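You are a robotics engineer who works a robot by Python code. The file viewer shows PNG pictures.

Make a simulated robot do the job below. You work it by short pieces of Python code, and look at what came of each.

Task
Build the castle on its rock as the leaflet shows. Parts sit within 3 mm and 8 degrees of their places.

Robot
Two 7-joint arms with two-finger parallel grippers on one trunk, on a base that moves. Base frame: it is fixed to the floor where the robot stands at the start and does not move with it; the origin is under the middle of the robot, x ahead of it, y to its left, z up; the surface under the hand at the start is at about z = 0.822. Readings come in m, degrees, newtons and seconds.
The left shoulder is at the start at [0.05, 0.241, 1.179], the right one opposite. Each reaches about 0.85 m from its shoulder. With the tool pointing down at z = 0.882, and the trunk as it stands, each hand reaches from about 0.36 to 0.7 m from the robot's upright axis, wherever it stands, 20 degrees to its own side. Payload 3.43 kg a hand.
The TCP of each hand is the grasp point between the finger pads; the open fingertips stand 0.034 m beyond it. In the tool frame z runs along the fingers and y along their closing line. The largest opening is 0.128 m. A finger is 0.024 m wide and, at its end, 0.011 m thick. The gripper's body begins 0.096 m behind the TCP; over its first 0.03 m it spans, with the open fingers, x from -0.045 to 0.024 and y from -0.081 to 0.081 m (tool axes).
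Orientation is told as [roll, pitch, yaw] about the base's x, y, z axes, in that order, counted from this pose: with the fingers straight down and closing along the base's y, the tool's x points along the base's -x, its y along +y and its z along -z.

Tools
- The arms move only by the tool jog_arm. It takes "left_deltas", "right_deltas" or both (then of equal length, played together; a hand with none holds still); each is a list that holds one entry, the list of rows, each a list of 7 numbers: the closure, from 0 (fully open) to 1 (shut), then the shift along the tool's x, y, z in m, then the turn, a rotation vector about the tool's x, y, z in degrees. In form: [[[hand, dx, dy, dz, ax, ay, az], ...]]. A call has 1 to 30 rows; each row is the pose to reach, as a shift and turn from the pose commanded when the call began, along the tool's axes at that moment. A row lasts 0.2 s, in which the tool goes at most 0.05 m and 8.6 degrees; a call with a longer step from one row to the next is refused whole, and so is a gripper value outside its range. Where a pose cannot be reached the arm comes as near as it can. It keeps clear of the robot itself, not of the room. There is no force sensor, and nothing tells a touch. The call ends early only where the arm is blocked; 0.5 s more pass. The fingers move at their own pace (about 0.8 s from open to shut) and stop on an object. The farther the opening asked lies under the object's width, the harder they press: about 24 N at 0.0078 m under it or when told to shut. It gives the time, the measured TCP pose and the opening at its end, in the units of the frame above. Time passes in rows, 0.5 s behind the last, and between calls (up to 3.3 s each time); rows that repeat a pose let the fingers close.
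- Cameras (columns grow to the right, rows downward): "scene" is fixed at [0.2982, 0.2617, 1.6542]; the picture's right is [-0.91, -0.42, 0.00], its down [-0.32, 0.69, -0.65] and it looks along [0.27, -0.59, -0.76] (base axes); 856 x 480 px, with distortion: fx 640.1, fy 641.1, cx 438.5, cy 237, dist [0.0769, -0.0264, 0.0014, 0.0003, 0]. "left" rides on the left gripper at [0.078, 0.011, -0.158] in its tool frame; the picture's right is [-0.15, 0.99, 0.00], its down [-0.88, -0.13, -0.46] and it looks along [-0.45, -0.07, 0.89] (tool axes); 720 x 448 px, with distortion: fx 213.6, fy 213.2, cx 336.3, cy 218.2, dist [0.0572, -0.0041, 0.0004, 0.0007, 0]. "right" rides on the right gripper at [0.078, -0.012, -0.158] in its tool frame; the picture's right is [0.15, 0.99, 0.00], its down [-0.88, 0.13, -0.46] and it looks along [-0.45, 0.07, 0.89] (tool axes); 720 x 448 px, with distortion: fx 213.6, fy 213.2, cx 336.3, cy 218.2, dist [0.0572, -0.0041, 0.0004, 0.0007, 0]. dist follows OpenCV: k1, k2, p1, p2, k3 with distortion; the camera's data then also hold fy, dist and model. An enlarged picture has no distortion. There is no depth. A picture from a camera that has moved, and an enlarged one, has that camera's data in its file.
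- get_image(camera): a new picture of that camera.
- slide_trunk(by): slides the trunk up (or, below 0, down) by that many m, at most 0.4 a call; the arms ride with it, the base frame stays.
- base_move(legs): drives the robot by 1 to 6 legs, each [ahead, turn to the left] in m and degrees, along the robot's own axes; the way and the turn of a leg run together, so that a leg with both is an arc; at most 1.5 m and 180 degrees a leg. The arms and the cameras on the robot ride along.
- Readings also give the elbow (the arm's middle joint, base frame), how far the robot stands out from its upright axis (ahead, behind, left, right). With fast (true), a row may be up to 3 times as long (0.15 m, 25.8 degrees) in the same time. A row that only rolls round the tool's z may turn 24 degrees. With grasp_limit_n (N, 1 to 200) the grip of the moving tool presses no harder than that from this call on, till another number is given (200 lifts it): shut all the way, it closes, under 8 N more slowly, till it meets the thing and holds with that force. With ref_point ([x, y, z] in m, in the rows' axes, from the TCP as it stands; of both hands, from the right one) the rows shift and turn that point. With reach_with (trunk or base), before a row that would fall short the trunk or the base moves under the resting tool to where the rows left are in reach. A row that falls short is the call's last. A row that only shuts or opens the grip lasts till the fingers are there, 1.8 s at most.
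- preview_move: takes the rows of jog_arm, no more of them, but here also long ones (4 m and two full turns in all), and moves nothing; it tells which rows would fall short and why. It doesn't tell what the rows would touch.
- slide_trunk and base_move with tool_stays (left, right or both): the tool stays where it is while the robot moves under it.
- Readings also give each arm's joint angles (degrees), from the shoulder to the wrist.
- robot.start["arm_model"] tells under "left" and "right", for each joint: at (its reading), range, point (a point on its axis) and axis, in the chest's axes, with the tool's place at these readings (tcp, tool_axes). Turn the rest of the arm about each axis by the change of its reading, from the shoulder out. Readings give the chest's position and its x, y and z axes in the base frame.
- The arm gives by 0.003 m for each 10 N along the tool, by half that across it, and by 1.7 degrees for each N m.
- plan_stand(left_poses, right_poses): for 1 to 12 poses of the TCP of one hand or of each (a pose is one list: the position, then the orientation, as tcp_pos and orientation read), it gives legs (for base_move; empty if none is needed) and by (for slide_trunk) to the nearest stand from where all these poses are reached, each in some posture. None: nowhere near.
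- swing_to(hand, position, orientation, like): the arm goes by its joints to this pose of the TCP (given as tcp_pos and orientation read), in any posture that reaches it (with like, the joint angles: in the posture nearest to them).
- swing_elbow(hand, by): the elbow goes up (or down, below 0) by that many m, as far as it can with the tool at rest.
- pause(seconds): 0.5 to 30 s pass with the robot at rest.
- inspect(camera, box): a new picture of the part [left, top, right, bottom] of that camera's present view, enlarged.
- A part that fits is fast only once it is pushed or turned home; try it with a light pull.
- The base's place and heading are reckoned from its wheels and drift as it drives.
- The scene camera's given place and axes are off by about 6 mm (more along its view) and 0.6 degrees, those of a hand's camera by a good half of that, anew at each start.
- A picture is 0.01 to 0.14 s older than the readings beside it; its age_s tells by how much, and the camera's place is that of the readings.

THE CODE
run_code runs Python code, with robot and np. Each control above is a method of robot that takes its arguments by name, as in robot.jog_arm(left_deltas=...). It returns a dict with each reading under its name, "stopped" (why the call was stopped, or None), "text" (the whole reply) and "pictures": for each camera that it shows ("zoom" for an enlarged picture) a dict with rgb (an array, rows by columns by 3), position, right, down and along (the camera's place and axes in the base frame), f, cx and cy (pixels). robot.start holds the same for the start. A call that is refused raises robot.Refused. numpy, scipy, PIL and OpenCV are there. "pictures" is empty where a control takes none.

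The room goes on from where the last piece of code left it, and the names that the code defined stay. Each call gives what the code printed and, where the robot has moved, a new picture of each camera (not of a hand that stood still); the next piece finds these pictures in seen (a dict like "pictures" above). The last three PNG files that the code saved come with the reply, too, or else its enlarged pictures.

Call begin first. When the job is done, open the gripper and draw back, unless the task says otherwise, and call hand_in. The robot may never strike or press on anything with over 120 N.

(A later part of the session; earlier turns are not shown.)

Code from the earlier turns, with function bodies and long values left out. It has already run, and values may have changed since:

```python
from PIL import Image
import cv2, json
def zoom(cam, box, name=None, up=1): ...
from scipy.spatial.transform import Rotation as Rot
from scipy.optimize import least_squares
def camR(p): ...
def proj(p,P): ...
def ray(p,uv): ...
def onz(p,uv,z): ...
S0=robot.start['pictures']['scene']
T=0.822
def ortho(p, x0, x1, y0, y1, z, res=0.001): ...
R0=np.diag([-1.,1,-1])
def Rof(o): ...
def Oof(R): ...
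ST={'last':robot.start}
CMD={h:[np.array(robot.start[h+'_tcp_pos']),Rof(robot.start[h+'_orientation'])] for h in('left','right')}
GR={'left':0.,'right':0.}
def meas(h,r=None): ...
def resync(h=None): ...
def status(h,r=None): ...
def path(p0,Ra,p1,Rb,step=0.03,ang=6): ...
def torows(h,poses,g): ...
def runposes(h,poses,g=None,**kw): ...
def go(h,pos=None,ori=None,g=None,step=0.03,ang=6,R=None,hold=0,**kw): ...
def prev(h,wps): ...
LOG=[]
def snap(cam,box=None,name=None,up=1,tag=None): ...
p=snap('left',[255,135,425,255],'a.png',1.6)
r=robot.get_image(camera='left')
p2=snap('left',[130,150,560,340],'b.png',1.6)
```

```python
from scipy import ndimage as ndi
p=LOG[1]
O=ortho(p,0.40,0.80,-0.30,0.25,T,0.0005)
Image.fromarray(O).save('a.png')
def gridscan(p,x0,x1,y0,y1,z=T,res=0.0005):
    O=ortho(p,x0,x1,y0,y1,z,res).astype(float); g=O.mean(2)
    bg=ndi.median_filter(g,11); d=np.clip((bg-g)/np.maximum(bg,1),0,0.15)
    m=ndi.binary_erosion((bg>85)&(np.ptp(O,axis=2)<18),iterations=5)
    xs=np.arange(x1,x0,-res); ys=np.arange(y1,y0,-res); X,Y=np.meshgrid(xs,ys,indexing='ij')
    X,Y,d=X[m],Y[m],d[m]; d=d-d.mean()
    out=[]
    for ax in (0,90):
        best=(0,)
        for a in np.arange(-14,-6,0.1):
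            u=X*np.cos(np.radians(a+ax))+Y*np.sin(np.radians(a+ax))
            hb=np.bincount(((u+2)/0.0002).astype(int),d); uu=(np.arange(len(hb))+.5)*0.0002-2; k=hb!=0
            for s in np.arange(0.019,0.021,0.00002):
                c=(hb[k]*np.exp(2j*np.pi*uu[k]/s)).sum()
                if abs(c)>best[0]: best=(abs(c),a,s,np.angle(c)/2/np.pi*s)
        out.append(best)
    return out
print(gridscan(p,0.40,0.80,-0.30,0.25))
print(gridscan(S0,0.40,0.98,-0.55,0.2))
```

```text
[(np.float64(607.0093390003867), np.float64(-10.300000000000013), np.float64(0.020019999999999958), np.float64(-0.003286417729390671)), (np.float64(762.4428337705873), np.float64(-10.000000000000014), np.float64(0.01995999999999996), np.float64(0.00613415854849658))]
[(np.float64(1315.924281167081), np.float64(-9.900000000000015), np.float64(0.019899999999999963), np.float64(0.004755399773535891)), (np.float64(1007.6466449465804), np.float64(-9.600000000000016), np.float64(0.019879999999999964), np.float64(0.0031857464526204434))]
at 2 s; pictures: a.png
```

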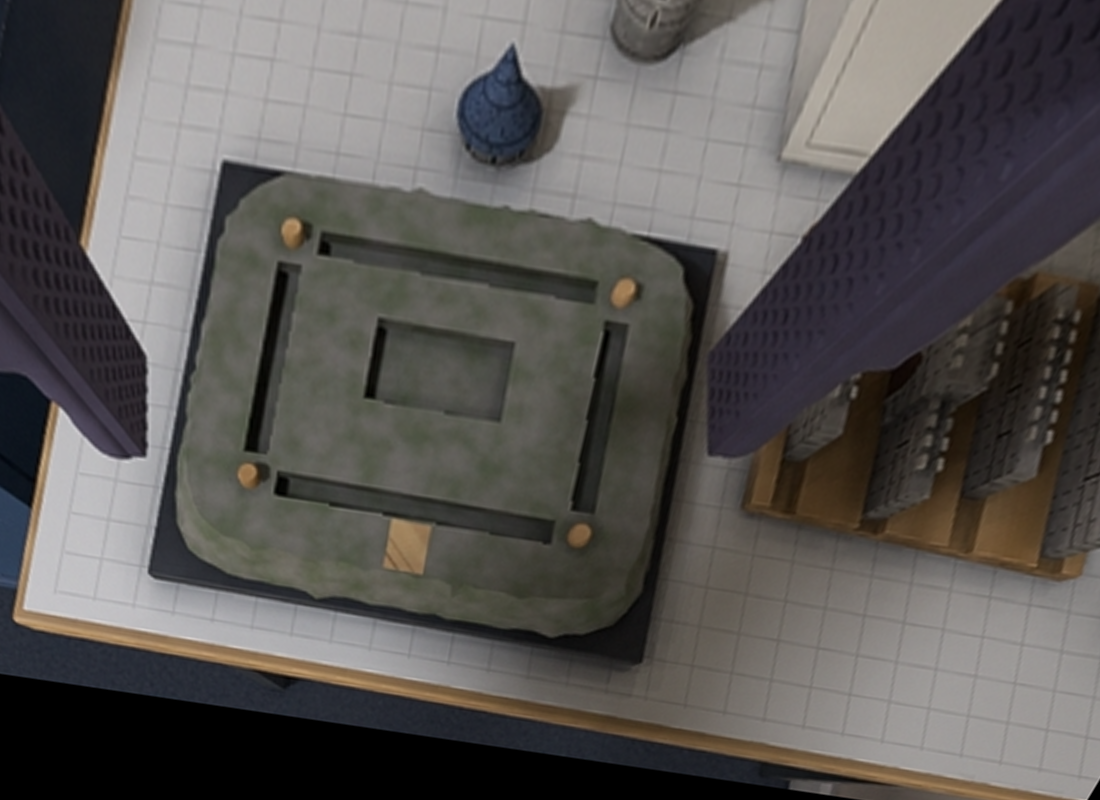

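```python
import time
def H(R,t):
    M=np.eye(4); M[:3,:3]=R; M[:3,3]=t; return M
def inv(M): return H(M[:3,:3].T,-M[:3,:3].T@M[:3,3])
def H6(x): return H(Rot.from_rotvec(x[3:6]).as_matrix(),x[:3])
def X6(M): return np.r_[M[:3,3],Rot.from_matrix(M[:3,:3]).as_rotvec()]
def ap(M,P): return np.asarray(P,float)@M[:3,:3].T+M[:3,3]
def Rz(a): return Rot.from_euler('z',a,degrees=True).as_matrix()
def camH(p):
    R=camR(p).T; U,_,Vt=np.linalg.svd(R); return H(U@Vt,np.asarray(p['position'],float))
def withH(p,M):
    q=dict(p); q['position']=M[:3,3]; q['right'],q['down'],q['along']=M[:3,0],M[:3,1],M[:3,2]; return q
# table frame G
a=-10.1
o=np.array([0.56,0.04])
ul=np.array([np.cos(np.radians(-10.3)),np.sin(np.radians(-10.3))]); vl=np.array([np.cos(np.radians(80)),np.sin(np.radians(80))])
uu=-0.003286+0.02002*np.round((o@ul+0.003286)/0.02002); vv=0.006134+0.01996*np.round((o@vl-0.006134)/0.01996)
o=np.linalg.solve(np.array([ul,vl]),[uu,vv]); print(o)
BG=H(Rz(a),[o[0],o[1],T])   # G -> base
def gridpts():
    P=[];D=[]
    for i in range(-7,22):
        for j in range(-32,10):
            for f in (0.3,0.7):
                P.append([i*.02,(j+f)*.02,0]);D.append([0,1,0])
                P.append([(i+f)*.02,j*.02,0]);D.append([1,0,0])
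    return np.array(P),np.array(D,float)
GP,GD=gridpts()
def gridobs(p,M,rng):
    # M camera->G ; returns points, observed offsets (as pixel + normal)
    q=withH(p,M); h,w=p['rgb'].shape[:2]
    z=(GP-M[:3,3])@M[:3,2]
    k=z>0.05; P=GP[k];D=GD[k]
    uv=proj(q,P); k=(uv[:,0]>8)&(uv[:,0]<w-8)&(uv[:,1]>8)&(uv[:,1]<h-8); P=P[k];D=D[k];uv=uv[k]
    if len(P)==0: return P,uv,uv
    N=np.c_[D[:,1],D[:,0],D[:,2]]
    ds=0.0002; s=np.arange(-rng-0.0024,rng+0.0024+1e-9,ds); al=np.linspace(-0.003,0.003,7)
    Q=P[:,None,None,:]+N[:,None,None,:]*s[None,:,None,None]+D[:,None,None,:]*al[None,None,:,None]
    U=proj(q,Q.reshape(-1,3))
    im=p['rgb'].astype(np.float32); g=im.mean(2); sat=np.ptp(im,axis=2)/np.maximum(g,1)
    I=ndi.map_coordinates(g,[U[:,1],U[:,0]],order=1,mode='constant').reshape(Q.shape[:3])
    Sa=ndi.map_coordinates(sat,[U[:,1],U[:,0]],order=1,mode='constant',cval=1).reshape(Q.shape[:3]).mean((1,2))
    pr=ndi.gaussian_filter1d(I.mean(2),1.5,axis=1)
    m=12; c=pr[:,m:-m]; l=pr[:,:-2*m]; r=pr[:,2*m:]
    resp=((l+r)/2-c)/np.maximum((l+r)/2,1)
    j=resp.argmax(1); ii=np.arange(len(P)); jj=np.clip(j,1,resp.shape[1]-2)
    a_,b_,c_=resp[ii,jj-1],resp[ii,jj],resp[ii,jj+1]
    off=s[m:-m][jj]+ds*np.clip(0.5*(a_-c_)/np.minimum(a_-2*b_+c_,-1e-9),-1,1)
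    L,Rr=l[ii,jj],r[ii,jj]
    sd=I.std(2).mean(1)/np.maximum(I.mean((1,2)),1)
    ok=(j==jj)&(b_>0.03)&(b_<0.25)&(np.abs(L-Rr)/np.maximum(L,1)<0.6*b_+0.005)&(L>45)&(Sa<0.2)&(sd<0.03)
    P,D,N,off=P[ok],D[ok],N[ok],off[ok]
    if len(P)==0: return P,uv[:0],uv[:0]
    uo=proj(q,P+N*off[:,None]); t=proj(q,P+N*off[:,None]+D*0.001)-uo; t/=np.linalg.norm(t,axis=1)[:,None]
    return P,uo,np.c_[-t[:,1],t[:,0]]
def gridres(p,M,ob):
    P,uo,n=ob
    if len(P)==0: return np.zeros(0)
    return ((proj(withH(p,M),P)-uo)*n).sum(1)
def gridfit(ps,M,rngs=(0.007,0.003,0.0015,0.001),verbose=True):
    M0=M.copy()
    for rng in rngs:
        obs=[gridobs(p,M,rng) for p in ps]
        f=lambda x: np.concatenate([gridres(p,M@H6(x),ob) for p,ob in zip(ps,obs)]+[X6(inv(M0)@M@H6(x))*np.array([20,20,20,10,10,10])])
        s=least_squares(f,np.zeros(6),loss='cauchy',f_scale=max(0.3,rng*300),x_scale=0.001)
        M=M@H6(s.x)
    res=s.fun[:-6]
    d=X6(inv(M0)@M)
    if verbose: print('grid n',len(res),'med|r| %.2f px'%np.median(np.abs(res)),'shift mm',(M[:3,3]-M0[:3,3])*1e3,'rot deg',np.degrees(d[3:]))
    return M,obs
t0=time.time()
M,obs=gridfit([LOG[0],LOG[1]],inv(BG)@camH(LOG[1]))
print(time.time()-t0)
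im=LOG[1]['rgb'].copy()
for u in obs[1][1]: cv2.circle(im,(int(u[0]),int(u[1])),1,(255,0,0),-1)
Image.fromarray(im).save('a.png')
t0=time.time(); SC=snap('scene'); print(time.time()-t0)
MS,obs=gridfit([SC],inv(BG)@camH(SC),(0.009,0.005,0.003,0.0015,0.001))
im=SC['rgb'].copy()
for u in obs[0][1]: cv2.circle(im,(int(u[0]),int(u[1])),1,(255,0,0),-1)
Image.fromarray(im).save('b.png')
print(onz(withH(SC,MS),(436,432),0.005), onz(withH(LOG[0],M),(157/1.6,69/1.6),0.005))
```

```text
[0.5552 0.0502]
grid n 786 med|r| 0.12 px shift mm [ 1.1144 -2.0449 -0.3203] rot deg [ 0.0922  0.1793 -0.1372]
3.5113649368286133
3.0637903213500977
grid n 962 med|r| 0.04 px shift mm [-6.6447 -2.9216 -0.9527] rot deg [ 0.0764 -0.1734  0.1428]
[[-0.0835 -0.1346  0.005 ]] [[-0.0636 -0.1327  0.005 ]]
at 2 s; pictures: a.png, b.png
```

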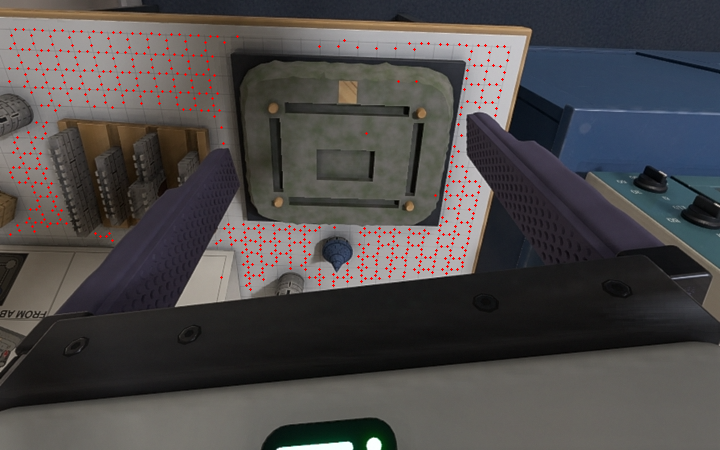

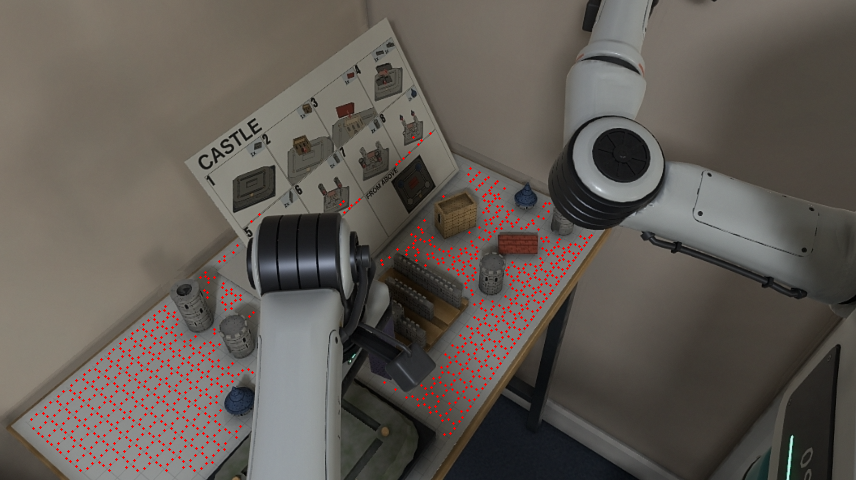

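```python
M1=MS.copy(); M1[0,3]+=0.02
MS,obs=gridfit([SC],M1,(0.003,0.0015,0.001))
print('scene shift vs given',MS[:3,3]-(inv(BG)@camH(SC))[:3,3])
VIEWS=[]
DEL={'left':np.eye(4),'right':np.eye(4)}   # correction in camera frame
def boxat(cam,M,P,w=120):
    base=dict(robot.start['pictures'][cam]); uv=proj(withH(base,M),P)[0]
    Hh,W=base['rgb'].shape[:2]; h=w*Hh/W
    l=np.clip(uv[0]-w/2,0,W-w); t=np.clip(uv[1]-h/2,0,Hh-h)
    return [int(l),int(t),int(l+w),int(t+h)]
def view(h,targets=(),wide=(130,20,560,288),fit=True,rngs=(0.007,0.003,0.0015,0.001)):
    p=snap(h,wide); ps=[p]
    M=inv(BG)@camH(p)@DEL[h]
    for P,w in targets: ps.append(snap(h,boxat(h,M,P,w)))
    obs=None
    if fit: M,obs=gridfit(ps,M,rngs)
    v=dict(h=h,ps=ps,M=M,obs=obs,given=camH(p),tcp=H(p['tcp'][1],p['tcp'][0]),cmd=H(CMD[h][1],CMD[h][0]),id=len(VIEWS),base=ST['last']['robot x, y, heading'])
    VIEWS.append(v); return v
def save(im,name,up=1):
    im=Image.fromarray(im)
    if up!=1: im=im.resize((int(im.width*up),int(im.height*up)),Image.LANCZOS)
    im.save(name)
RC=[0.035,-0.01,0.035]
v=view('left',[(RC,170)])
for pos,ori in [([0.52,0.04,0.98],[0,0,-10]),([0.54,0.08,1.0],[0,0,-40]),([0.55,0.04,1.02],[0,0,40]),([0.56,0.04,1.0],[0,0,80])]:
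    go('left',pos,ori); status('left')
    if ST['bad']: break
    v=view('left',[(RC,200)])
for i,n in zip((1,2,4),'abc'): save(VIEWS[i]['ps'][1]['rgb'],n+'.png',1.4)
```

```text
grid n 962 med|r| 0.04 px shift mm [-0.004  -0.0015 -0.0017] rot deg [ 0.0001 -0.0002  0.0001]
scene shift vs given [ 0.0134 -0.0029 -0.001 ]
grid n 750 med|r| 0.15 px shift mm [ 1.3794 -1.8682 -0.2372] rot deg [ 0.1289  0.1632 -0.1291]
left pos [0.5207, 0.0428, 0.9818] ori [-0.2, 0.0, -9.9] w 0.1279 q [96.1, 13.4, -92.4, 73.6, -84.0, 90.6, -129.7] elb [0.3552, 0.2954, 1.2119] stopped None
grid n 425 med|r| 0.06 px shift mm [ 1.7575 -3.3539  0.5931] rot deg [ 0.0875  0.0744 -0.1381]
left pos [0.5397, 0.082, 1.0016] ori [0.1, -0.4, -39.9] w 0.1279 q [97.0, 17.3, -90.6, 71.9, -84.2, 93.3, -165.2] elb [0.3511, 0.3126, 1.2162] stopped None
grid n 478 med|r| 0.08 px shift mm [ 1.3353 -1.0266  0.1405] rot deg [ 0.1533  0.2589 -0.1673]
left pos [0.5505, 0.0415, 1.0209] ori [0.3, 0.0, 40.1] w 0.1279 q [100.9, 8.4, -93.6, 61.2, -79.6, 93.8, -87.1] elb [0.354, 0.2681, 1.2354] stopped None
grid n 574 med|r| 0.06 px shift mm [ 2.6857 -5.2298 -0.1656] rot deg [ 0.0161  0.2361 -0.2206]
left pos [0.5613, 0.0401, 0.9998] ori [0.1, -0.2, 80.2] w 0.1279 q [99.5, 7.1, -95.8, 58.3, -79.7, 91.3, -48.9] elb [0.3571, 0.2608, 1.2269] stopped None
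grid n 626 med|r| 0.06 px shift mm [ 5.0298 -4.152   0.1993] rot deg [ 0.0385  0.207  -0.1324]
at 10 s; pictures: scene, left, a.png, b.png, c.png
```

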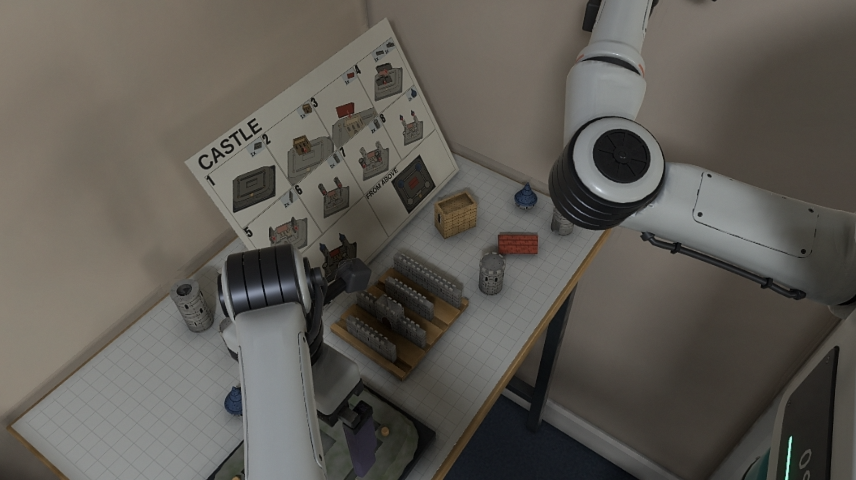

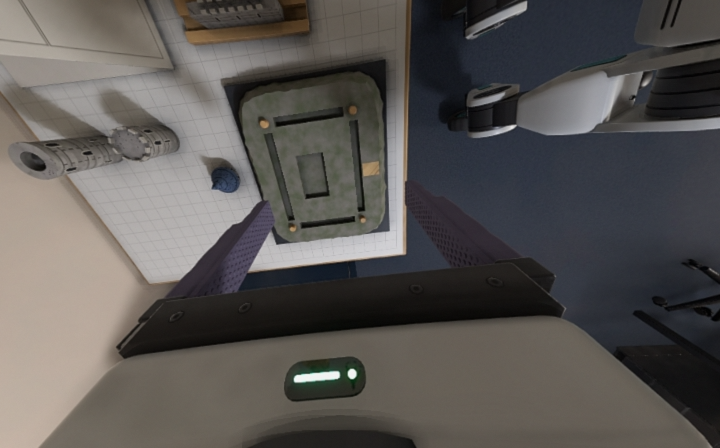

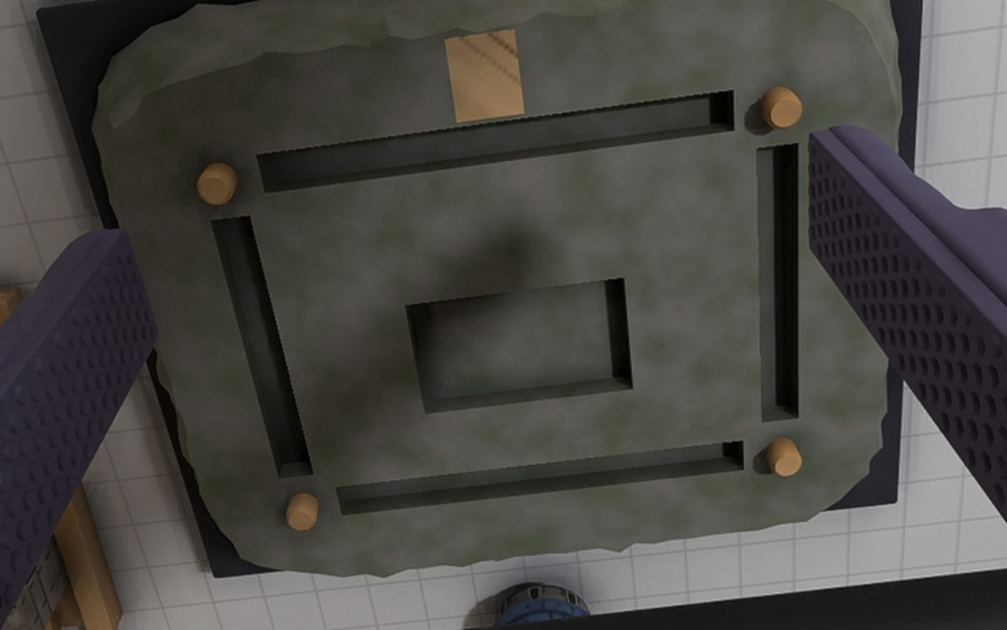

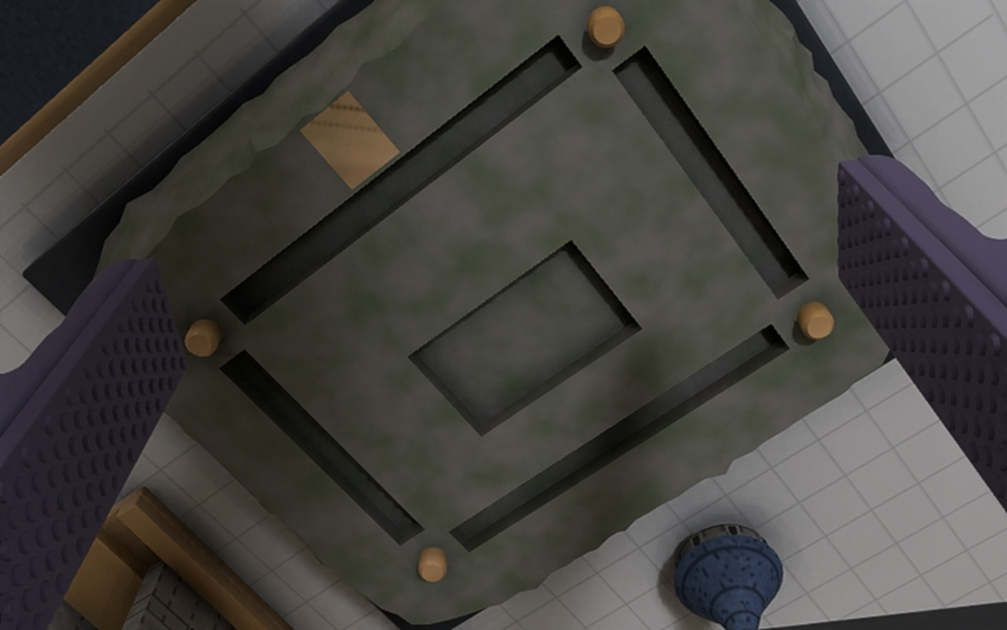

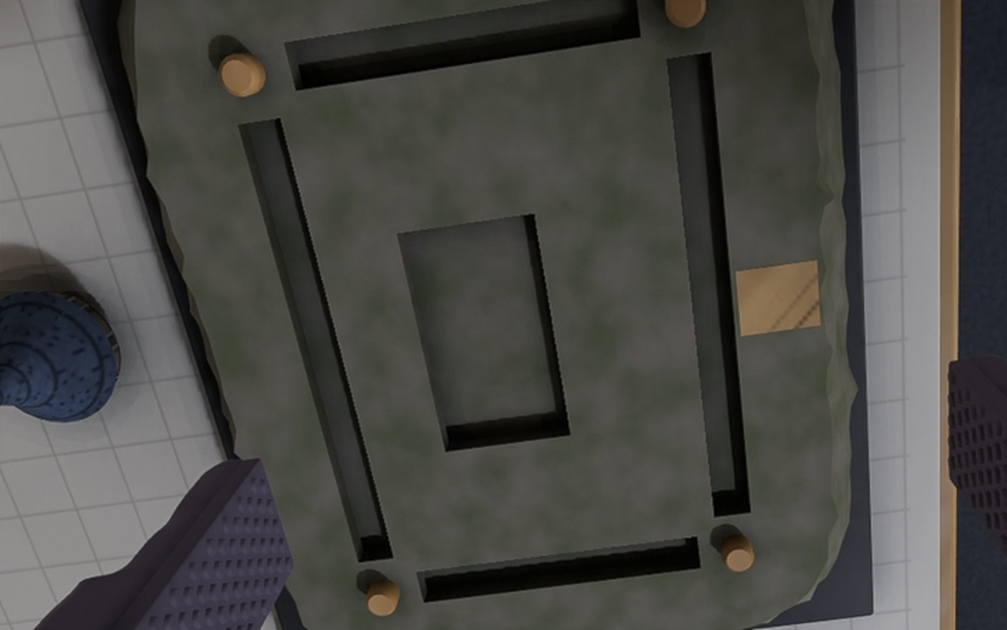

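```python
for pos,ori in [([0.58,0.08,1.02],[0,0,125]),([0.56,0.05,1.0],[0,-20,60]),([0.54,0.03,1.0],[-20,0,0]),([0.54,0.05,1.0],[0,-25,-10]),([0.50,0.06,1.0],[0,12,-10])]:
    go('left',pos,ori,hold=2); status('left')
    if ST['bad']: break
    v=view('left',[(RC,200)],rngs=(0.008,0.004,0.002,0.001))
def handeye(vs,fixBG=False):
    hs=sorted(set(v['h'] for v in vs))
    def f(x):
        B=BG@H6(x[:6]) if not fixBG else BG; out=[]
        for v in vs:
            i=hs.index(v['h']); D=H6(x[6+6*i:12+6*i])
            # compare at the tcp
            X=inv(v['tcp'])@v['given']@D
            e=X6(inv(v['tcp'])@B@v['M']@inv(X))
            out.append(np.r_[e[:3]/0.0004,e[3:]/np.radians(0.08)])
        out.append(x[:6]*1e-3)
        return np.concatenate(out)
    s=least_squares(f,np.zeros(6+6*len(hs)),x_scale=0.001)
    for v,r in zip(vs,s.fun[:-6].reshape(-1,6)): print(v['id'],v['h'],r[:3]*0.4,r[3:]*0.08)
    cov=np.linalg.pinv(s.jac.T@s.jac); print('x',s.x*1e3); print('sd',np.sqrt(np.diag(cov))*1e3)
    return BG@H6(s.x[:6]),{h:H6(s.x[6+6*i:12+6*i]) for i,h in enumerate(hs)}
B,D=handeye(VIEWS)
for v in VIEWS: print(X6(inv(v['tcp'])@v['given']))
```

```text
left pos [0.5808, 0.0802, 1.0191] ori [-0.2, -0.2, 125.0] w 0.1279 q [101.6, 10.2, -96.9, 55.2, -78.1, 92.7, -10.2] elb [0.3524, 0.2757, 1.2388] stopped None
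grid n 515 med|r| 0.03 px shift mm [ 5.629  -2.7156 -0.1588] rot deg [ 0.1293  0.1567 -0.1695]
left pos [0.5598, 0.0519, 1.0008] ori [0.1, -20.1, 59.9] w 0.1279 q [103.3, 1.5, -104.1, 64.0, -89.2, 94.1, -59.7] elb [0.3549, 0.2309, 1.246] stopped None
grid n 609 med|r| 0.05 px shift mm [ 4.8111 -5.2546 -0.3662] rot deg [ 0.0211  0.2535 -0.0674]
left pos [0.5392, 0.0316, 0.9991] ori [-20.2, -0.3, 0.3] w 0.1279 q [92.8, 22.2, -87.0, 75.4, -76.6, 78.4, -127.3] elb [0.3461, 0.3415, 1.1955] stopped None
grid n 703 med|r| 0.07 px shift mm [ 3.2889 -2.0462 -0.8578] rot deg [-0.0253  0.1564 -0.2063]
left pos [0.5406, 0.0505, 1.0005] ori [0.0, -25.0, -9.9] w 0.1279 q [102.7, 23.7, -98.9, 98.0, -102.0, 74.2, -112.6] elb [0.3353, 0.3467, 1.2351] stopped None
grid n 755 med|r| 0.11 px shift mm [ 2.6097 -3.0839 -1.7632] rot deg [ 0.1319  0.2276 -0.1048]
left pos [0.4996, 0.0608, 0.9992] ori [-0.3, 12.0, -10.0] w 0.1279 q [98.8, 11.3, -94.6, 65.1, -72.5, 99.7, -135.8] elb [0.3564, 0.2826, 1.2253] stopped None
grid n 273 med|r| 0.03 px shift mm [ 2.9009 -0.5095  0.895 ] rot deg [ 0.1483  0.1208 -0.1475]
0 left [0.7364 1.0426 0.2983] [-0.0013  0.0362  0.0324]
1 left [ 0.3616 -1.3758 -0.6001] [0.0871 0.0043 0.0648]
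2 left [ 0.7244 -0.1299 -0.0648] [-0.0761  0.0385 -0.0451]
3 left [ 1.1401 -0.2129  0.0528] [-0.0102 -0.0682 -0.0822]
4 left [-0.2065  0.0071 -0.2884] [-0.0369 -0.0396  0.0094]
5 left [-0.752   0.2228  0.2153] [-0.0034  0.0589 -0.0007]
6 left [ 0.1079 -0.8553 -0.7999] [-0.0336 -0.0699  0.0307]
7 left [-1.465   0.2597  0.7006] [ 0.0632 -0.0438 -0.0446]
8 left [-0.3069 -0.6668  0.937 ] [ 0.0111  0.0257 -0.0011]
9 left [-0.3452  1.704  -0.4479] [0.0005 0.0592 0.0345]
x [-4.4777  1.7164  0.9484 -0.3094 -0.0931 -3.3896 -0.4743 -1.6945 -1.9271  1.5456  1.3564  0.1576]
sd [0.2103 0.2072 0.6139 0.5973 0.5978 2.0446 0.2975 0.3696 0.5322 0.6065 1.1723 1.783 ]
[ 0.0766  0.011  -0.1587 -0.3501 -0.4061  1.6807]
[ 0.0768  0.0126 -0.1576 -0.3518 -0.4043  1.6813]
[ 0.0756  0.0115 -0.1582 -0.3474 -0.405   1.6816]
[ 0.0769  0.0118 -0.1581 -0.3491 -0.4049  1.6834]
[ 0.0772  0.0123 -0.1584 -0.3493 -0.4065  1.683 ]
[ 0.077   0.0113 -0.1592 -0.3491 -0.4052  1.6794]
[ 0.0774  0.0118 -0.1572 -0.351  -0.4036  1.6789]
[ 0.0777  0.0099 -0.1596 -0.348  -0.4015  1.6854]
[ 0.0779  0.0119 -0.1591 -0.3507 -0.4045  1.6796]
[ 0.0772  0.0102 -0.1585 -0.3511 -0.4039  1.6847]
at 22 s; pictures: scene, left, 045_zoom.png, 047_zoom.png, 048_zoom.png
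```

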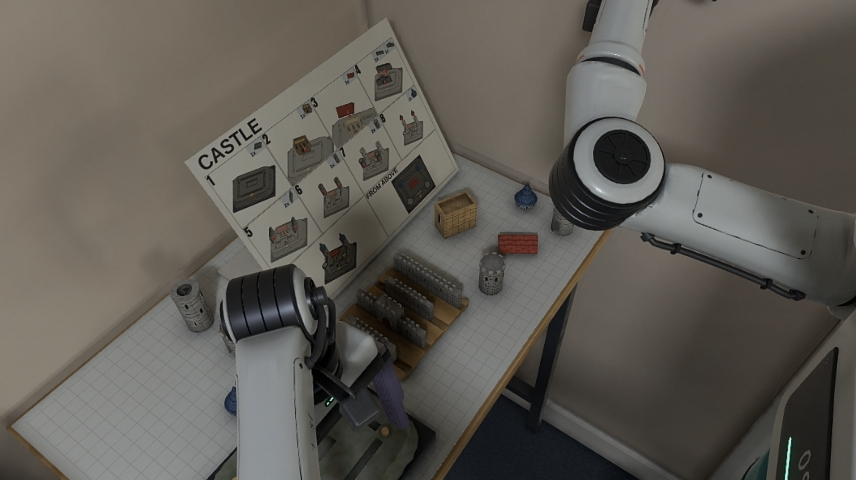

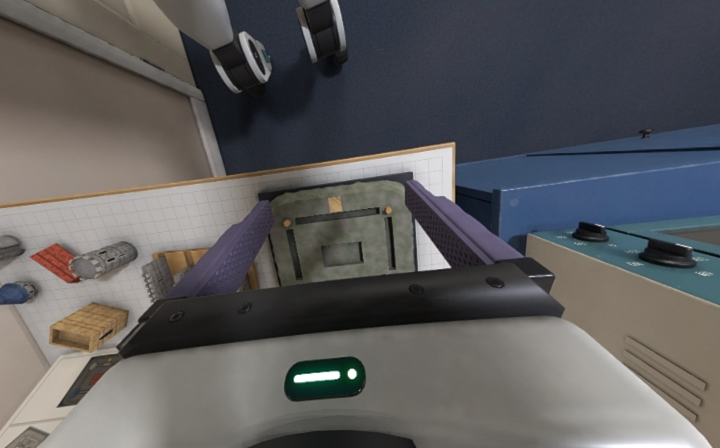

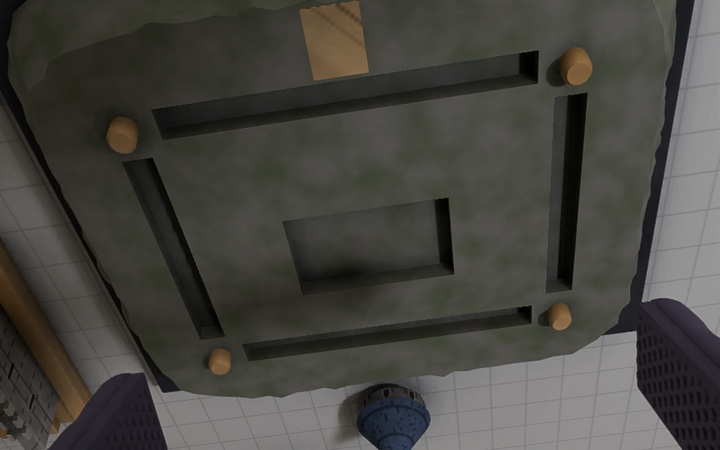

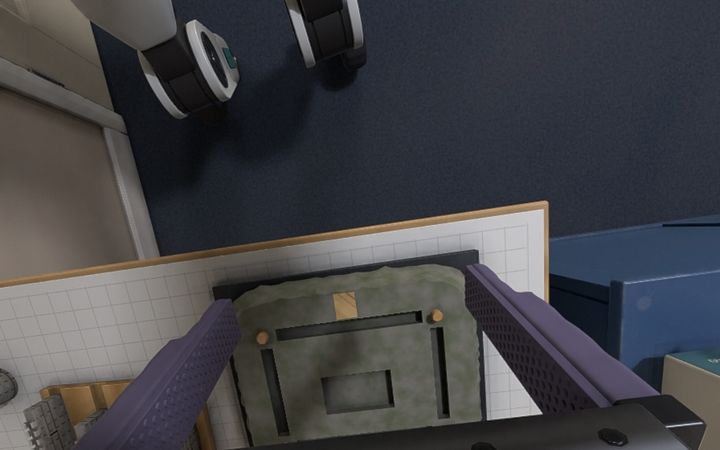

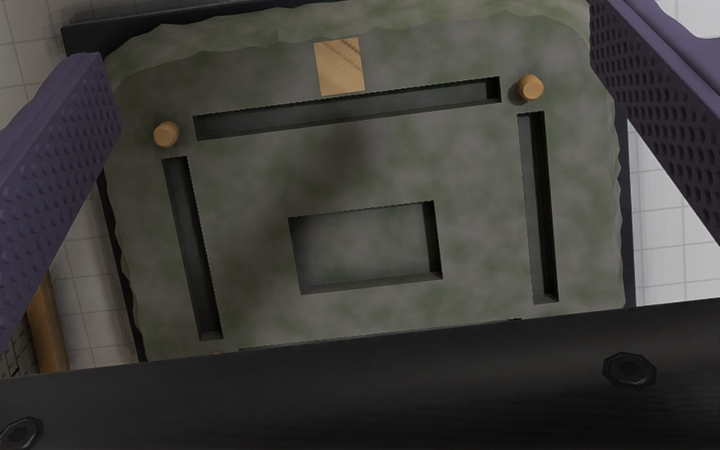

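```python
def meanH(Ms):
    return H(Rot.from_matrix([M[:3,:3] for M in Ms]).mean().as_matrix(),np.mean([M[:3,3] for M in Ms],0))
XN={'left':meanH([inv(v['tcp'])@v['given'] for v in VIEWS])}
print('nominal',XN['left'])
def handeye2(vs,B0,verbose=True):
    hs=sorted(set(v['h'] for v in vs))
    def f(x):
        B=B0@H6(x[:6]); out=[]
        for v in vs:
            i=hs.index(v['h']); X=H6(x[6+6*i:12+6*i])@XN[v['h']]
            e1=X6(inv(v['tcp'])@B@v['M']@inv(X))
            e2=X6(XN[v['h']]@inv(v['given'])@B@v['M']@inv(X))
            out.append(np.r_[e1[:3]/0.0005,e1[3:]/np.radians(0.1),e2[:3]/0.0006,e2[3:]/np.radians(0.1)])
        out.append(x[3:5]/np.radians(0.02))
        return np.concatenate(out)
    s=least_squares(f,np.zeros(6+6*len(hs)),x_scale=0.001)
    if verbose:
        for v,r in zip(vs,s.fun[:-2].reshape(-1,12)): print(v['id'],v['h'],(r[:3]*0.5).round(2),(r[3:6]*0.1).round(2),(r[6:9]*0.6).round(2),(r[9:]*0.1).round(2))
    cov=np.linalg.pinv(s.jac.T@s.jac); print('x',s.x*1e3); print('sd',np.sqrt(np.diag(cov))*1e3)
    return B0@H6(s.x[:6]),{h:H6(s.x[6+6*i:12+6*i])@XN[h] for i,h in enumerate(hs)}
BG,XC=handeye2(VIEWS,BG)
DEL['left']=inv(XN['left'])@XC['left']
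print(BG, XC)
for v in VIEWS:
    Tt=BG@v['M']@inv(XC['left']); print(v['id'],(Tt[:3,3]-v['cmd'][:3,3])*1e3,Rot.from_matrix(Tt[:3,:3]@v['cmd'][:3,:3].T).as_rotvec(degrees=True))
```

```text
nominal [[-0.1459 -0.8809 -0.4502  0.077 ]
 [ 0.9893 -0.1301 -0.0661  0.0114]
 [-0.0003 -0.455   0.8905 -0.1585]
 [ 0.      0.      0.      1.    ]]
0 left [0.02 0.53 0.  ] [ 0.06 -0.02 -0.01] [0.7  1.04 0.29] [0.   0.04 0.03]
1 left [-0.11  0.14  0.13] [ 0.02 -0.06  0.02] [ 0.32 -1.3  -0.61] [0.09 0.01 0.06]
2 left [-0.39 -0.24  0.26] [ 0.03  0.12 -0.04] [ 0.8   0.01 -0.07] [-0.07  0.05 -0.05]
3 left [ 1.   -0.02  0.39] [ 0.   -0.05  0.01] [ 1.09 -0.27  0.05] [-0.01 -0.07 -0.08]
4 left [-0.09  0.42 -0.35] [ 0.04 -0.09  0.1 ] [-0.18 -0.14 -0.29] [-0.03 -0.04  0.01]
5 left [-0.71 -0.16 -0.56] [ 0.09  0.05 -0.12] [-0.64  0.08  0.21] [ 0.01  0.05 -0.  ]
6 left [ 0.42 -0.28  0.52] [-0.1  -0.09 -0.14] [ 0.11 -0.94 -0.75] [-0.06 -0.07  0.04]
7 left [-0.35 -1.1  -0.15] [-0.04  0.11  0.12] [-1.53  0.35  0.67] [ 0.07 -0.07 -0.04]
8 left [0.46 0.05 0.26] [-0.03 -0.01 -0.12] [-0.3  -0.57  1.  ] [-0.02  0.03  0.01]
9 left [-0.25  0.66 -0.51] [-0.08  0.04  0.18] [-0.36  1.74 -0.49] [0.02 0.07 0.03]
x [-4.3394  1.8344  0.9079 -0.1935  0.0022 -1.7853  2.4998  0.1259 -0.7787 -1.6816  1.3088 -2.0426]
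sd [0.1785 0.1759 0.5895 0.2913 0.2914 1.8191 0.1749 0.1746 0.5877 0.4499 0.4435 1.818 ]
[[ 0.9842  0.1771  0.      0.5512]
 [-0.1771  0.9842  0.0002  0.0528]
 [-0.     -0.0002  1.      0.8229]
 [ 0.      0.      0.      1.    ]] {'left': array([[-0.1439, -0.8818, -0.4492,  0.0794],
       [ 0.9896, -0.129 , -0.0637,  0.0111],
       [-0.0018, -0.4537,  0.8912, -0.1594],
       [ 0.    ,  0.    ,  0.    ,  1.    ]])}
0 [ 1.6766  1.5273 -1.5018] [-0.1619  0.177   0.0137]
1 [0.8362 2.9211 1.6678] [-0.232  -0.0207  0.0779]
2 [-0.151   1.5614  1.3414] [-0.1226 -0.2572  0.1436]
3 [-0.2558  0.8389  0.505 ] [0.2587 0.1533 0.088 ]
4 [0.902  0.2587 0.1483] [0.293  0.0129 0.0995]
5 [ 0.5214  0.8715 -0.3416] [ 0.2883 -0.1498  0.1201]
6 [-0.0707  1.5737  0.1666] [0.2369 0.0207 0.1015]
7 [-0.4446  0.6204 -0.3742] [-0.1639 -0.2429  0.1474]
8 [0.304  0.6016 0.0722] [-0.0263 -0.0034  0.2173]
9 [ 0.0601  1.3901 -0.36  ] [-0.2368  0.0836 -0.1305]
at 22 s; pictures: none, as the robot has not moved
```

```python
def pv(i,k=1): return withH(VIEWS[i]['ps'][k],VIEWS[i]['M'])
def tri(obs):
    A=np.zeros((3,3));b=np.zeros(3);L=[]
    for p,uv in obs:
        d=ray(p,uv)[0];o=np.asarray(p['position']);Pm=np.eye(3)-np.outer(d,d);A+=Pm;b+=Pm@o;L.append((Pm,o))
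    X=np.linalg.solve(A,b); return X,max(np.linalg.norm(Pm@(X-o)) for Pm,o in L)
def U(x,y,s=1.4): return ((x+.5)/s-.5,(y+.5)/s-.5)
pk={'F_r_near':[(257,155),(220,299),(710,53)],'F_l_near':[(733,90),(558,35),(749,512)],'F_l_far':[(733,127),(582,67),(714,516)],'F_r_far':[(266,192),(245,324),(667,59)],
'P_r_near':[(405,306),(408,356),(534,214)],'P_l_near':[(624,278),(571,240),(569,434)],'P_l_far':[(633,388),(642,327),(445,451)],'P_r_far':[(426,413),(482,436),(398,234)],
'B_r_near':[(337,487),(450,533),(280,118)],'B_l_near':[(743,441),(772,324),(392,558)],'B_l_far':[(743,469),(789,349),(360,561)],'B_r_far':[(342,515),(469,552),(238,125)],
'R_in_near':[(250,215),(245,350),(639,36)],'R_in_far':[(313,473),(424,530),(296,90)],'R_out_far':[(279,477),(403,545),(285,43)],
'L_in_near':[(757,149),(613,71),(697,537)],'L_out_near':[(797,144),(645,45),(699,568)],'L_out_far':[(798,418),(808,279),(424,602)],'L_in_far':[(762,421),(779,298),(418,572)],
'pegBR':[(301,517),(432,569),(237,75)],'pegBL':[(787,462),(819,324),(383,601)]}
for n,l in pk.items():
    X,e=tri([(pv(i),U(*uv)) for i,uv in zip((1,2,4),l)]); print(n,X*1e3,round(e*1e3,2))
```

```text
F_r_near [-23.8617 -73.0297  40.249 ] 0.11
F_l_near [-23.7687  53.9389  40.0942] 0.18
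F_l_far [-13.1598  53.9565  39.4805] 0.52
F_r_far [-13.1198 -73.1026  39.934 ] 0.15
P_r_near [ 25.9441 -40.9304  40.5345] 0.15
P_l_near [26.1969 21.7713 39.9773] 0.15
P_l_far [62.9627 21.964  39.6274] 0.1
P_r_far [ 62.7118 -40.7828  40.4527] 0.26
B_r_near [ 85.9756 -72.9944  40.5277] 0.54
B_l_near [86.2003 54.0372 40.2955] 0.1
B_l_far [96.2895 53.6459 40.7648] 0.31
B_r_far [ 96.7137 -73.1371  40.5107] 0.11
R_in_near [ -6.8732 -79.1804  39.8892] 0.41
R_in_far [ 79.8452 -79.1263  40.5225] 0.35
R_out_far [ 80.4407 -89.8403  39.4685] 0.76
L_in_near [-7.1126 59.8733 40.7439] 0.19
L_out_near [-6.9354 70.7364 40.1182] 0.24
L_out_far [79.6655 70.4509 40.8867] 0.05
L_in_far [79.6614 60.0634 40.3189] 0.37
pegBR [ 91.6193 -84.6714  45.9849] 0.2
pegBL [90.9109 65.4841 46.7806] 0.49
at 22 s; pictures: none, as the robot has not moved
```

```python
def seg(a,b,n=None,m=0.08):
    a=np.array(a,float);b=np.array(b,float)
    n=n or 10
    t=np.linspace(m,1-m,n)[:,None]; d=(b-a)/np.linalg.norm(b-a)
    return np.c_[a+(b-a)*t,np.tile(d,(n,1))]
def rect(cx,cy,lx,ly,z,n=10):
    c=[(cx-lx/2,cy-ly/2,z),(cx+lx/2,cy-ly/2,z),(cx+lx/2,cy+ly/2,z),(cx-lx/2,cy+ly/2,z)]
    return np.vstack([seg(c[i],c[(i+1)%4],n) for i in range(4)])
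def circ(cx,cy,r,z,n=36,a0=0,a1=360):
    a=np.radians(np.linspace(a0,a1,n,endpoint=(a1-a0)<360))
    return np.c_[cx+r*np.cos(a),cy+r*np.sin(a),np.full(n,z),-np.sin(a),np.cos(a),np.zeros(n)]
def apE(M,E): return np.c_[ap(M,E[:,:3]),E[:,3:]@M[:3,:3].T]
def edgeobs(p,E,rng,thr=2.0):
    uv=proj(p,E[:,:3]); t=proj(p,E[:,:3]+E[:,3:]*0.0005)-uv; t/=np.maximum(np.linalg.norm(t,axis=1)[:,None],1e-9); n=np.c_[-t[:,1],t[:,0]]
    h,w=p['rgb'].shape[:2]
    s=np.arange(-rng-1,rng+1.01,0.25); al=np.array([-2,-1,0,1,2.])
    Q=uv[:,None,None,:]+n[:,None,None,:]*s[None,:,None,None]+t[:,None,None,:]*al[None,None,:,None]
    im=p['rgb'].astype(np.float32)
    G=0
    for c in range(3):
        I=ndi.map_coordinates(im[...,c],[Q[...,1].ravel(),Q[...,0].ravel()],order=1,mode='nearest').reshape(Q.shape[:3]).mean(2)
        G=G+(ndi.gaussian_filter1d(I,2.4,axis=1,order=1)*4)**2
    G=np.sqrt(G/3); Gw=G*np.exp(-0.5*(s/(rng*1.0))**2)
    pk=(G[:,1:-1]>=G[:,:-2])&(G[:,1:-1]>G[:,2:]); sc=np.where(pk,Gw[:,1:-1],0)
    j=sc.argmax(1)+1; ii=np.arange(len(E)); a_,b_,c_=G[ii,j-1],G[ii,j],G[ii,j+1]
    off=s[j]+0.25*np.clip(0.5*(a_-c_)/np.minimum(a_-2*b_+c_,-1e-9),-1,1)
    ok=(sc.max(1)>0)&(b_>thr)&(np.abs(off)<rng)&(uv[:,0]>4)&(uv[:,0]<w-4)&(uv[:,1]>4)&(uv[:,1]<h-4)
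    return uv+n*off[:,None],n,ok
def edgefit(ps,model,x0,free,rngs=(6,3,2,1.5),thr=2.0,verbose=True,prior=None):
    # model(x,p)->E ; x dict
    x=dict(x0)
    for rng in rngs:
        obs=[edgeobs(p,model(x,p),rng,thr) for p in ps]
        def f(v):
            y=dict(x); y.update(zip(free,v)); out=[]
            for p,(uo,n,ok) in zip(ps,obs): out.append((((proj(p,model(y,p)[:,:3])-uo)*n).sum(1))[ok])
            if prior: out.append(np.array([(y[k]-x0[k])/sd*0.5 for k,sd in prior.items()]))
            return np.concatenate(out)
        s=least_squares(f,[x[k] for k in free],loss='cauchy',f_scale=max(0.4,rng/4),x_scale='jac',diff_step=None)
        x.update(zip(free,map(float,s.x)))
    if verbose:
        cov=np.linalg.pinv(s.jac.T@s.jac)*0.25
        print('edges',len(s.fun),'med %.2f px'%np.median(np.abs(s.fun)),{k:(round(x[k],2),round(float(np.sqrt(cov[i,i])),2)) for i,k in enumerate(free)})
    return x
def draw(p,E,name=None,up=1.5,col=(255,255,0),im=None,gain=1.0):
    if im is None:
        im=np.clip(p['rgb'].astype(float)*gain,0,255).astype(np.uint8)
        im=cv2.resize(im,None,fx=up,fy=up,interpolation=cv2.INTER_CUBIC)
    if E is not None and len(E):
        for u in (proj(p,np.asarray(E)[:,:3])+.5)*up-.5:
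            if abs(u).max()<5000: cv2.circle(im,(int(round(u[0]*16)),int(round(u[1]*16))),16,col,-1,cv2.LINE_AA,4)
    if name: Image.fromarray(im).save(name)
    return im
mm=1e-3
def poseH(x): return H(Rot.from_euler('xyz',[x.get('rx',0),x.get('ry',0),x['a']],degrees=True).as_matrix(),np.array([x['x'],x['y'],x.get('z',0)])*mm)
def sc(E): E=E.copy(); E[:,:3]*=mm; return E
def rockm(x,p):
    z=x['h']
    E=np.vstack([rect(-x['du'],0,x['gw'],x['ll'],z),rect(x['du'],0,x['gw'],x['ll'],z),rect(0,x['dv'],x['ls'],x['gw'],z),rect(0,-x['dv'],x['ls'],x['gw'],z),rect(x['pu'],x['pv'],x['pw'],x['pl'],z)])
    return apE(poseH(x),sc(E))
rk=dict(x=36.4,y=-9.5,a=0,h=40,du=55,dv=75,gw=10.8,ll=127,ls=87,pu=8,pv=0,pw=37,pl=63)
rk=edgefit([pv(i) for i in range(10)],rockm,rk,list(rk.keys()),rngs=(3,2,1.5),thr=1.5)
for i in range(10): edgefit([pv(i)],rockm,rk,['x','y','a'],rngs=(2,1.5),thr=1.5)
draw(pv(1),rockm(rk,None),'a.png',gain=1.5)
z=snap('left',boxat('left',VIEWS[9]['M'],[-0.0186,0.0655,0.04],60),'b.png',1.4)
```

```text
edges 1892 med 0.14 px {'x': (36.35, 0.02), 'y': (-9.58, 0.01), 'a': (-0.0, 0.01), 'h': (40.2, 0.03), 'du': (54.95, 0.01), 'dv': (74.94, 0.02), 'gw': (11.09, 0.02), 'll': (127.38, 0.03), 'ls': (87.41, 0.03), 'pu': (7.98, 0.02), 'pv': (-0.01, 0.02), 'pw': (37.1, 0.04), 'pl': (63.04, 0.04)}
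edges 200 med 0.08 px {'x': (36.36, 0.03), 'y': (-9.56, 0.02), 'a': (0.0, 0.02)}
edges 199 med 0.04 px {'x': (36.39, 0.02), 'y': (-9.55, 0.02), 'a': (-0.01, 0.02)}
edges 200 med 0.04 px {'x': (36.54, 0.02), 'y': (-9.63, 0.02), 'a': (0.0, 0.02)}
edges 200 med 0.05 px {'x': (36.33, 0.02), 'y': (-9.47, 0.02), 'a': (0.01, 0.02)}
edges 193 med 0.05 px {'x': (36.33, 0.02), 'y': (-9.64, 0.02), 'a': (0.02, 0.02)}
edges 161 med 0.06 px {'x': (36.26, 0.02), 'y': (-9.72, 0.02), 'a': (0.01, 0.02)}
edges 171 med 0.04 px {'x': (36.33, 0.02), 'y': (-9.74, 0.02), 'a': (0.02, 0.02)}
edges 194 med 0.05 px {'x': (36.36, 0.02), 'y': (-9.5, 0.02), 'a': (-0.01, 0.02)}
edges 200 med 0.05 px {'x': (36.3, 0.02), 'y': (-9.59, 0.02), 'a': (0.01, 0.02)}
edges 173 med 0.07 px {'x': (36.48, 0.03), 'y': (-9.41, 0.03), 'a': (0.0, 0.02)}
at 22 s; pictures: a.png, b.png
```

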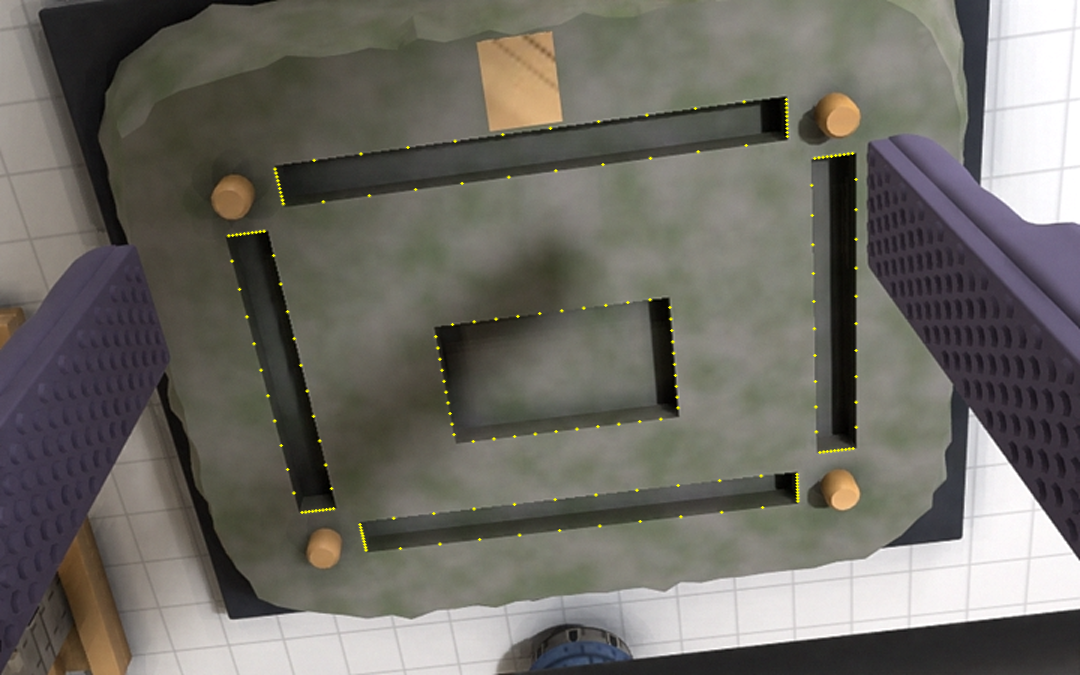

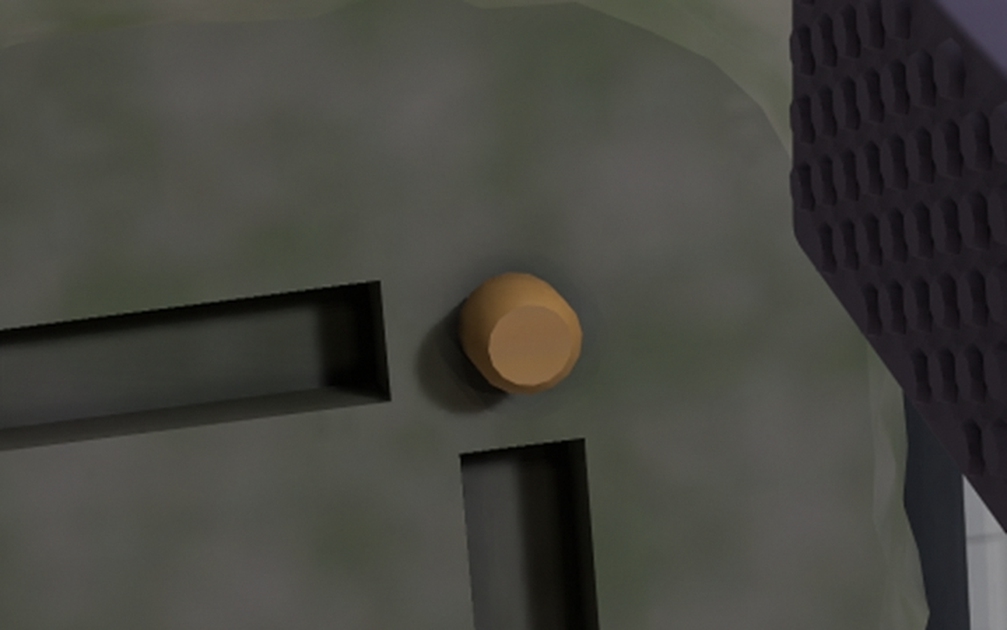

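```python
def rockb(x,p):
    c=np.asarray(p['position'])/mm; out=[]
    for (cx,cy,lx,ly,d) in [(-55,0,x['gb'],127.4,x['gd']),(55,0,x['gb'],127.4,x['gd']),(0,75,87.4,x['gb'],x['gd']),(0,-75,87.4,x['gb'],x['gd']),(8,0,x['pb'],x['pb']+26,x['pd'])]:
        E=rect(cx+rk['x'],cy+rk['y'],lx,ly,40-d); keep=[]
        E0=rect(cx+rk['x'],cy+rk['y'],lx,ly,34)
        t=(40-E0[:,2])/(c[2]-E0[:,2]); Q=E0[:,:3]+(c-E0[:,:3])*t[:,None]
        lx0,ly0=(11 if lx<15 else (37 if lx<50 else lx)),(11 if ly<15 else (63 if ly<70 else ly))
        E0=rect(cx+rk['x'],cy+rk['y'],lx0,ly0,34);Q=E0[:,:3]+(c-E0[:,:3])*t[:,None]
        k=(np.abs(Q[:,0]-cx-rk['x'])<lx0/2-1.2)&(np.abs(Q[:,1]-cy-rk['y'])<ly0/2-1.2)
        out.append(E[k])
    return sc(np.vstack(out))
rb=edgefit([pv(i) for i in range(10)],rockb,dict(gd=6,pd=6,gb=11,pb=37),['gd','pd'],rngs=(5,3,2,1.5),thr=0.7)
rb=edgefit([pv(i) for i in range(10)],rockb,rb,['gd','pd','gb','pb'],rngs=(2,1.5),thr=0.7)
SG=withH(SC,MS)
for n,uv,z in [('tall1',(198,320),0),('short1',(241,346),0),('spire1',(241,405),0),('hall',(457,226),0),('roof',(518,246),0),('spire2',(526,201),0),('tall2',(561,228),0),('short2',(490,286),0),('leafA',(305,326),0),('leafB',(460,170),0),('tc',(8,428),0),('tr',(610,229),0),('tedge',(500,172),0)]:
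    P=onz(SG,uv,z)[0]; print(n,P,ap(BG,P))
go('left',[0.46,0.20,1.08],[0,0,-10]); status('left')
XN['right']=inv(H(Rof(robot.start['right_orientation']),robot.start['right_tcp_pos']))@camH(robot.start['pictures']['right'])
print(XN['right'])
v=view('right',[([0.0,-0.45,0.02],200)],rngs=(0.008,0.004,0.002,0.001))
save(v['ps'][0]['rgb'],'a.png',1.4); save(v['ps'][1]['rgb'],'b.png',1.4)
```

```text
edges 627 med 0.22 px {'gd': (7.63, 0.03), 'pd': (7.62, 0.06)}
edges 622 med 0.21 px {'gd': (7.69, 0.04), 'pd': (7.94, 0.23), 'gb': (11.12, 0.06), 'pb': (37.35, 0.25)}
tall1 [ 0.3394 -0.0768  0.    ] [ 0.8716 -0.0829  0.8229]
short1 [ 0.252  -0.0812 -0.    ] [ 0.7849 -0.0718  0.8229]
spire1 [ 0.1828 -0.0157  0.    ] [0.7284 0.0049 0.8229]
hall [ 0.1202 -0.4606  0.    ] [ 0.5879 -0.4219  0.823 ]
roof [ 0.0107 -0.4816  0.    ] [ 0.4764 -0.4231  0.823 ]
spire2 [ 0.0518 -0.5805  0.    ] [ 0.4994 -0.5277  0.823 ]
tall2 [-0.0297 -0.5586  0.    ] [ 0.423  -0.4917  0.823 ]
short2 [ 0.0055 -0.3841 -0.    ] [ 0.4886 -0.3262  0.823 ]
leafA [ 0.1979 -0.1602  0.    ] [ 0.7176 -0.1399  0.8229]
leafB [ 0.1935 -0.5803  0.    ] [ 0.6388 -0.5526  0.823 ]
tc [0.4136 0.1779 0.    ] [0.9898 0.1546 0.8229]
tr [-0.0994 -0.604   0.    ] [ 0.3464 -0.5241  0.823 ]
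tedge [ 0.1289 -0.6181  0.    ] [ 0.5686 -0.5784  0.823 ]
left pos [0.461, 0.2008, 1.0802] ori [0.0, -0.2, -10.0] w 0.1279 q [108.6, 42.2, -90.3, 96.9, -74.7, 100.3, -133.9] elb [0.2813, 0.4333, 1.2595] stopped None
[[ 0.1451 -0.8817 -0.4489  0.0782]
 [ 0.9894  0.1281  0.0682 -0.012 ]
 [-0.0027 -0.454   0.891  -0.1601]
 [ 0.      0.      0.      1.    ]]
grid n 657 med|r| 0.04 px shift mm [-0.7882  0.6394 -0.253 ] rot deg [-0.3843 -0.2053 -0.0282]
at 23 s; pictures: scene, left, a.png, b.png
```

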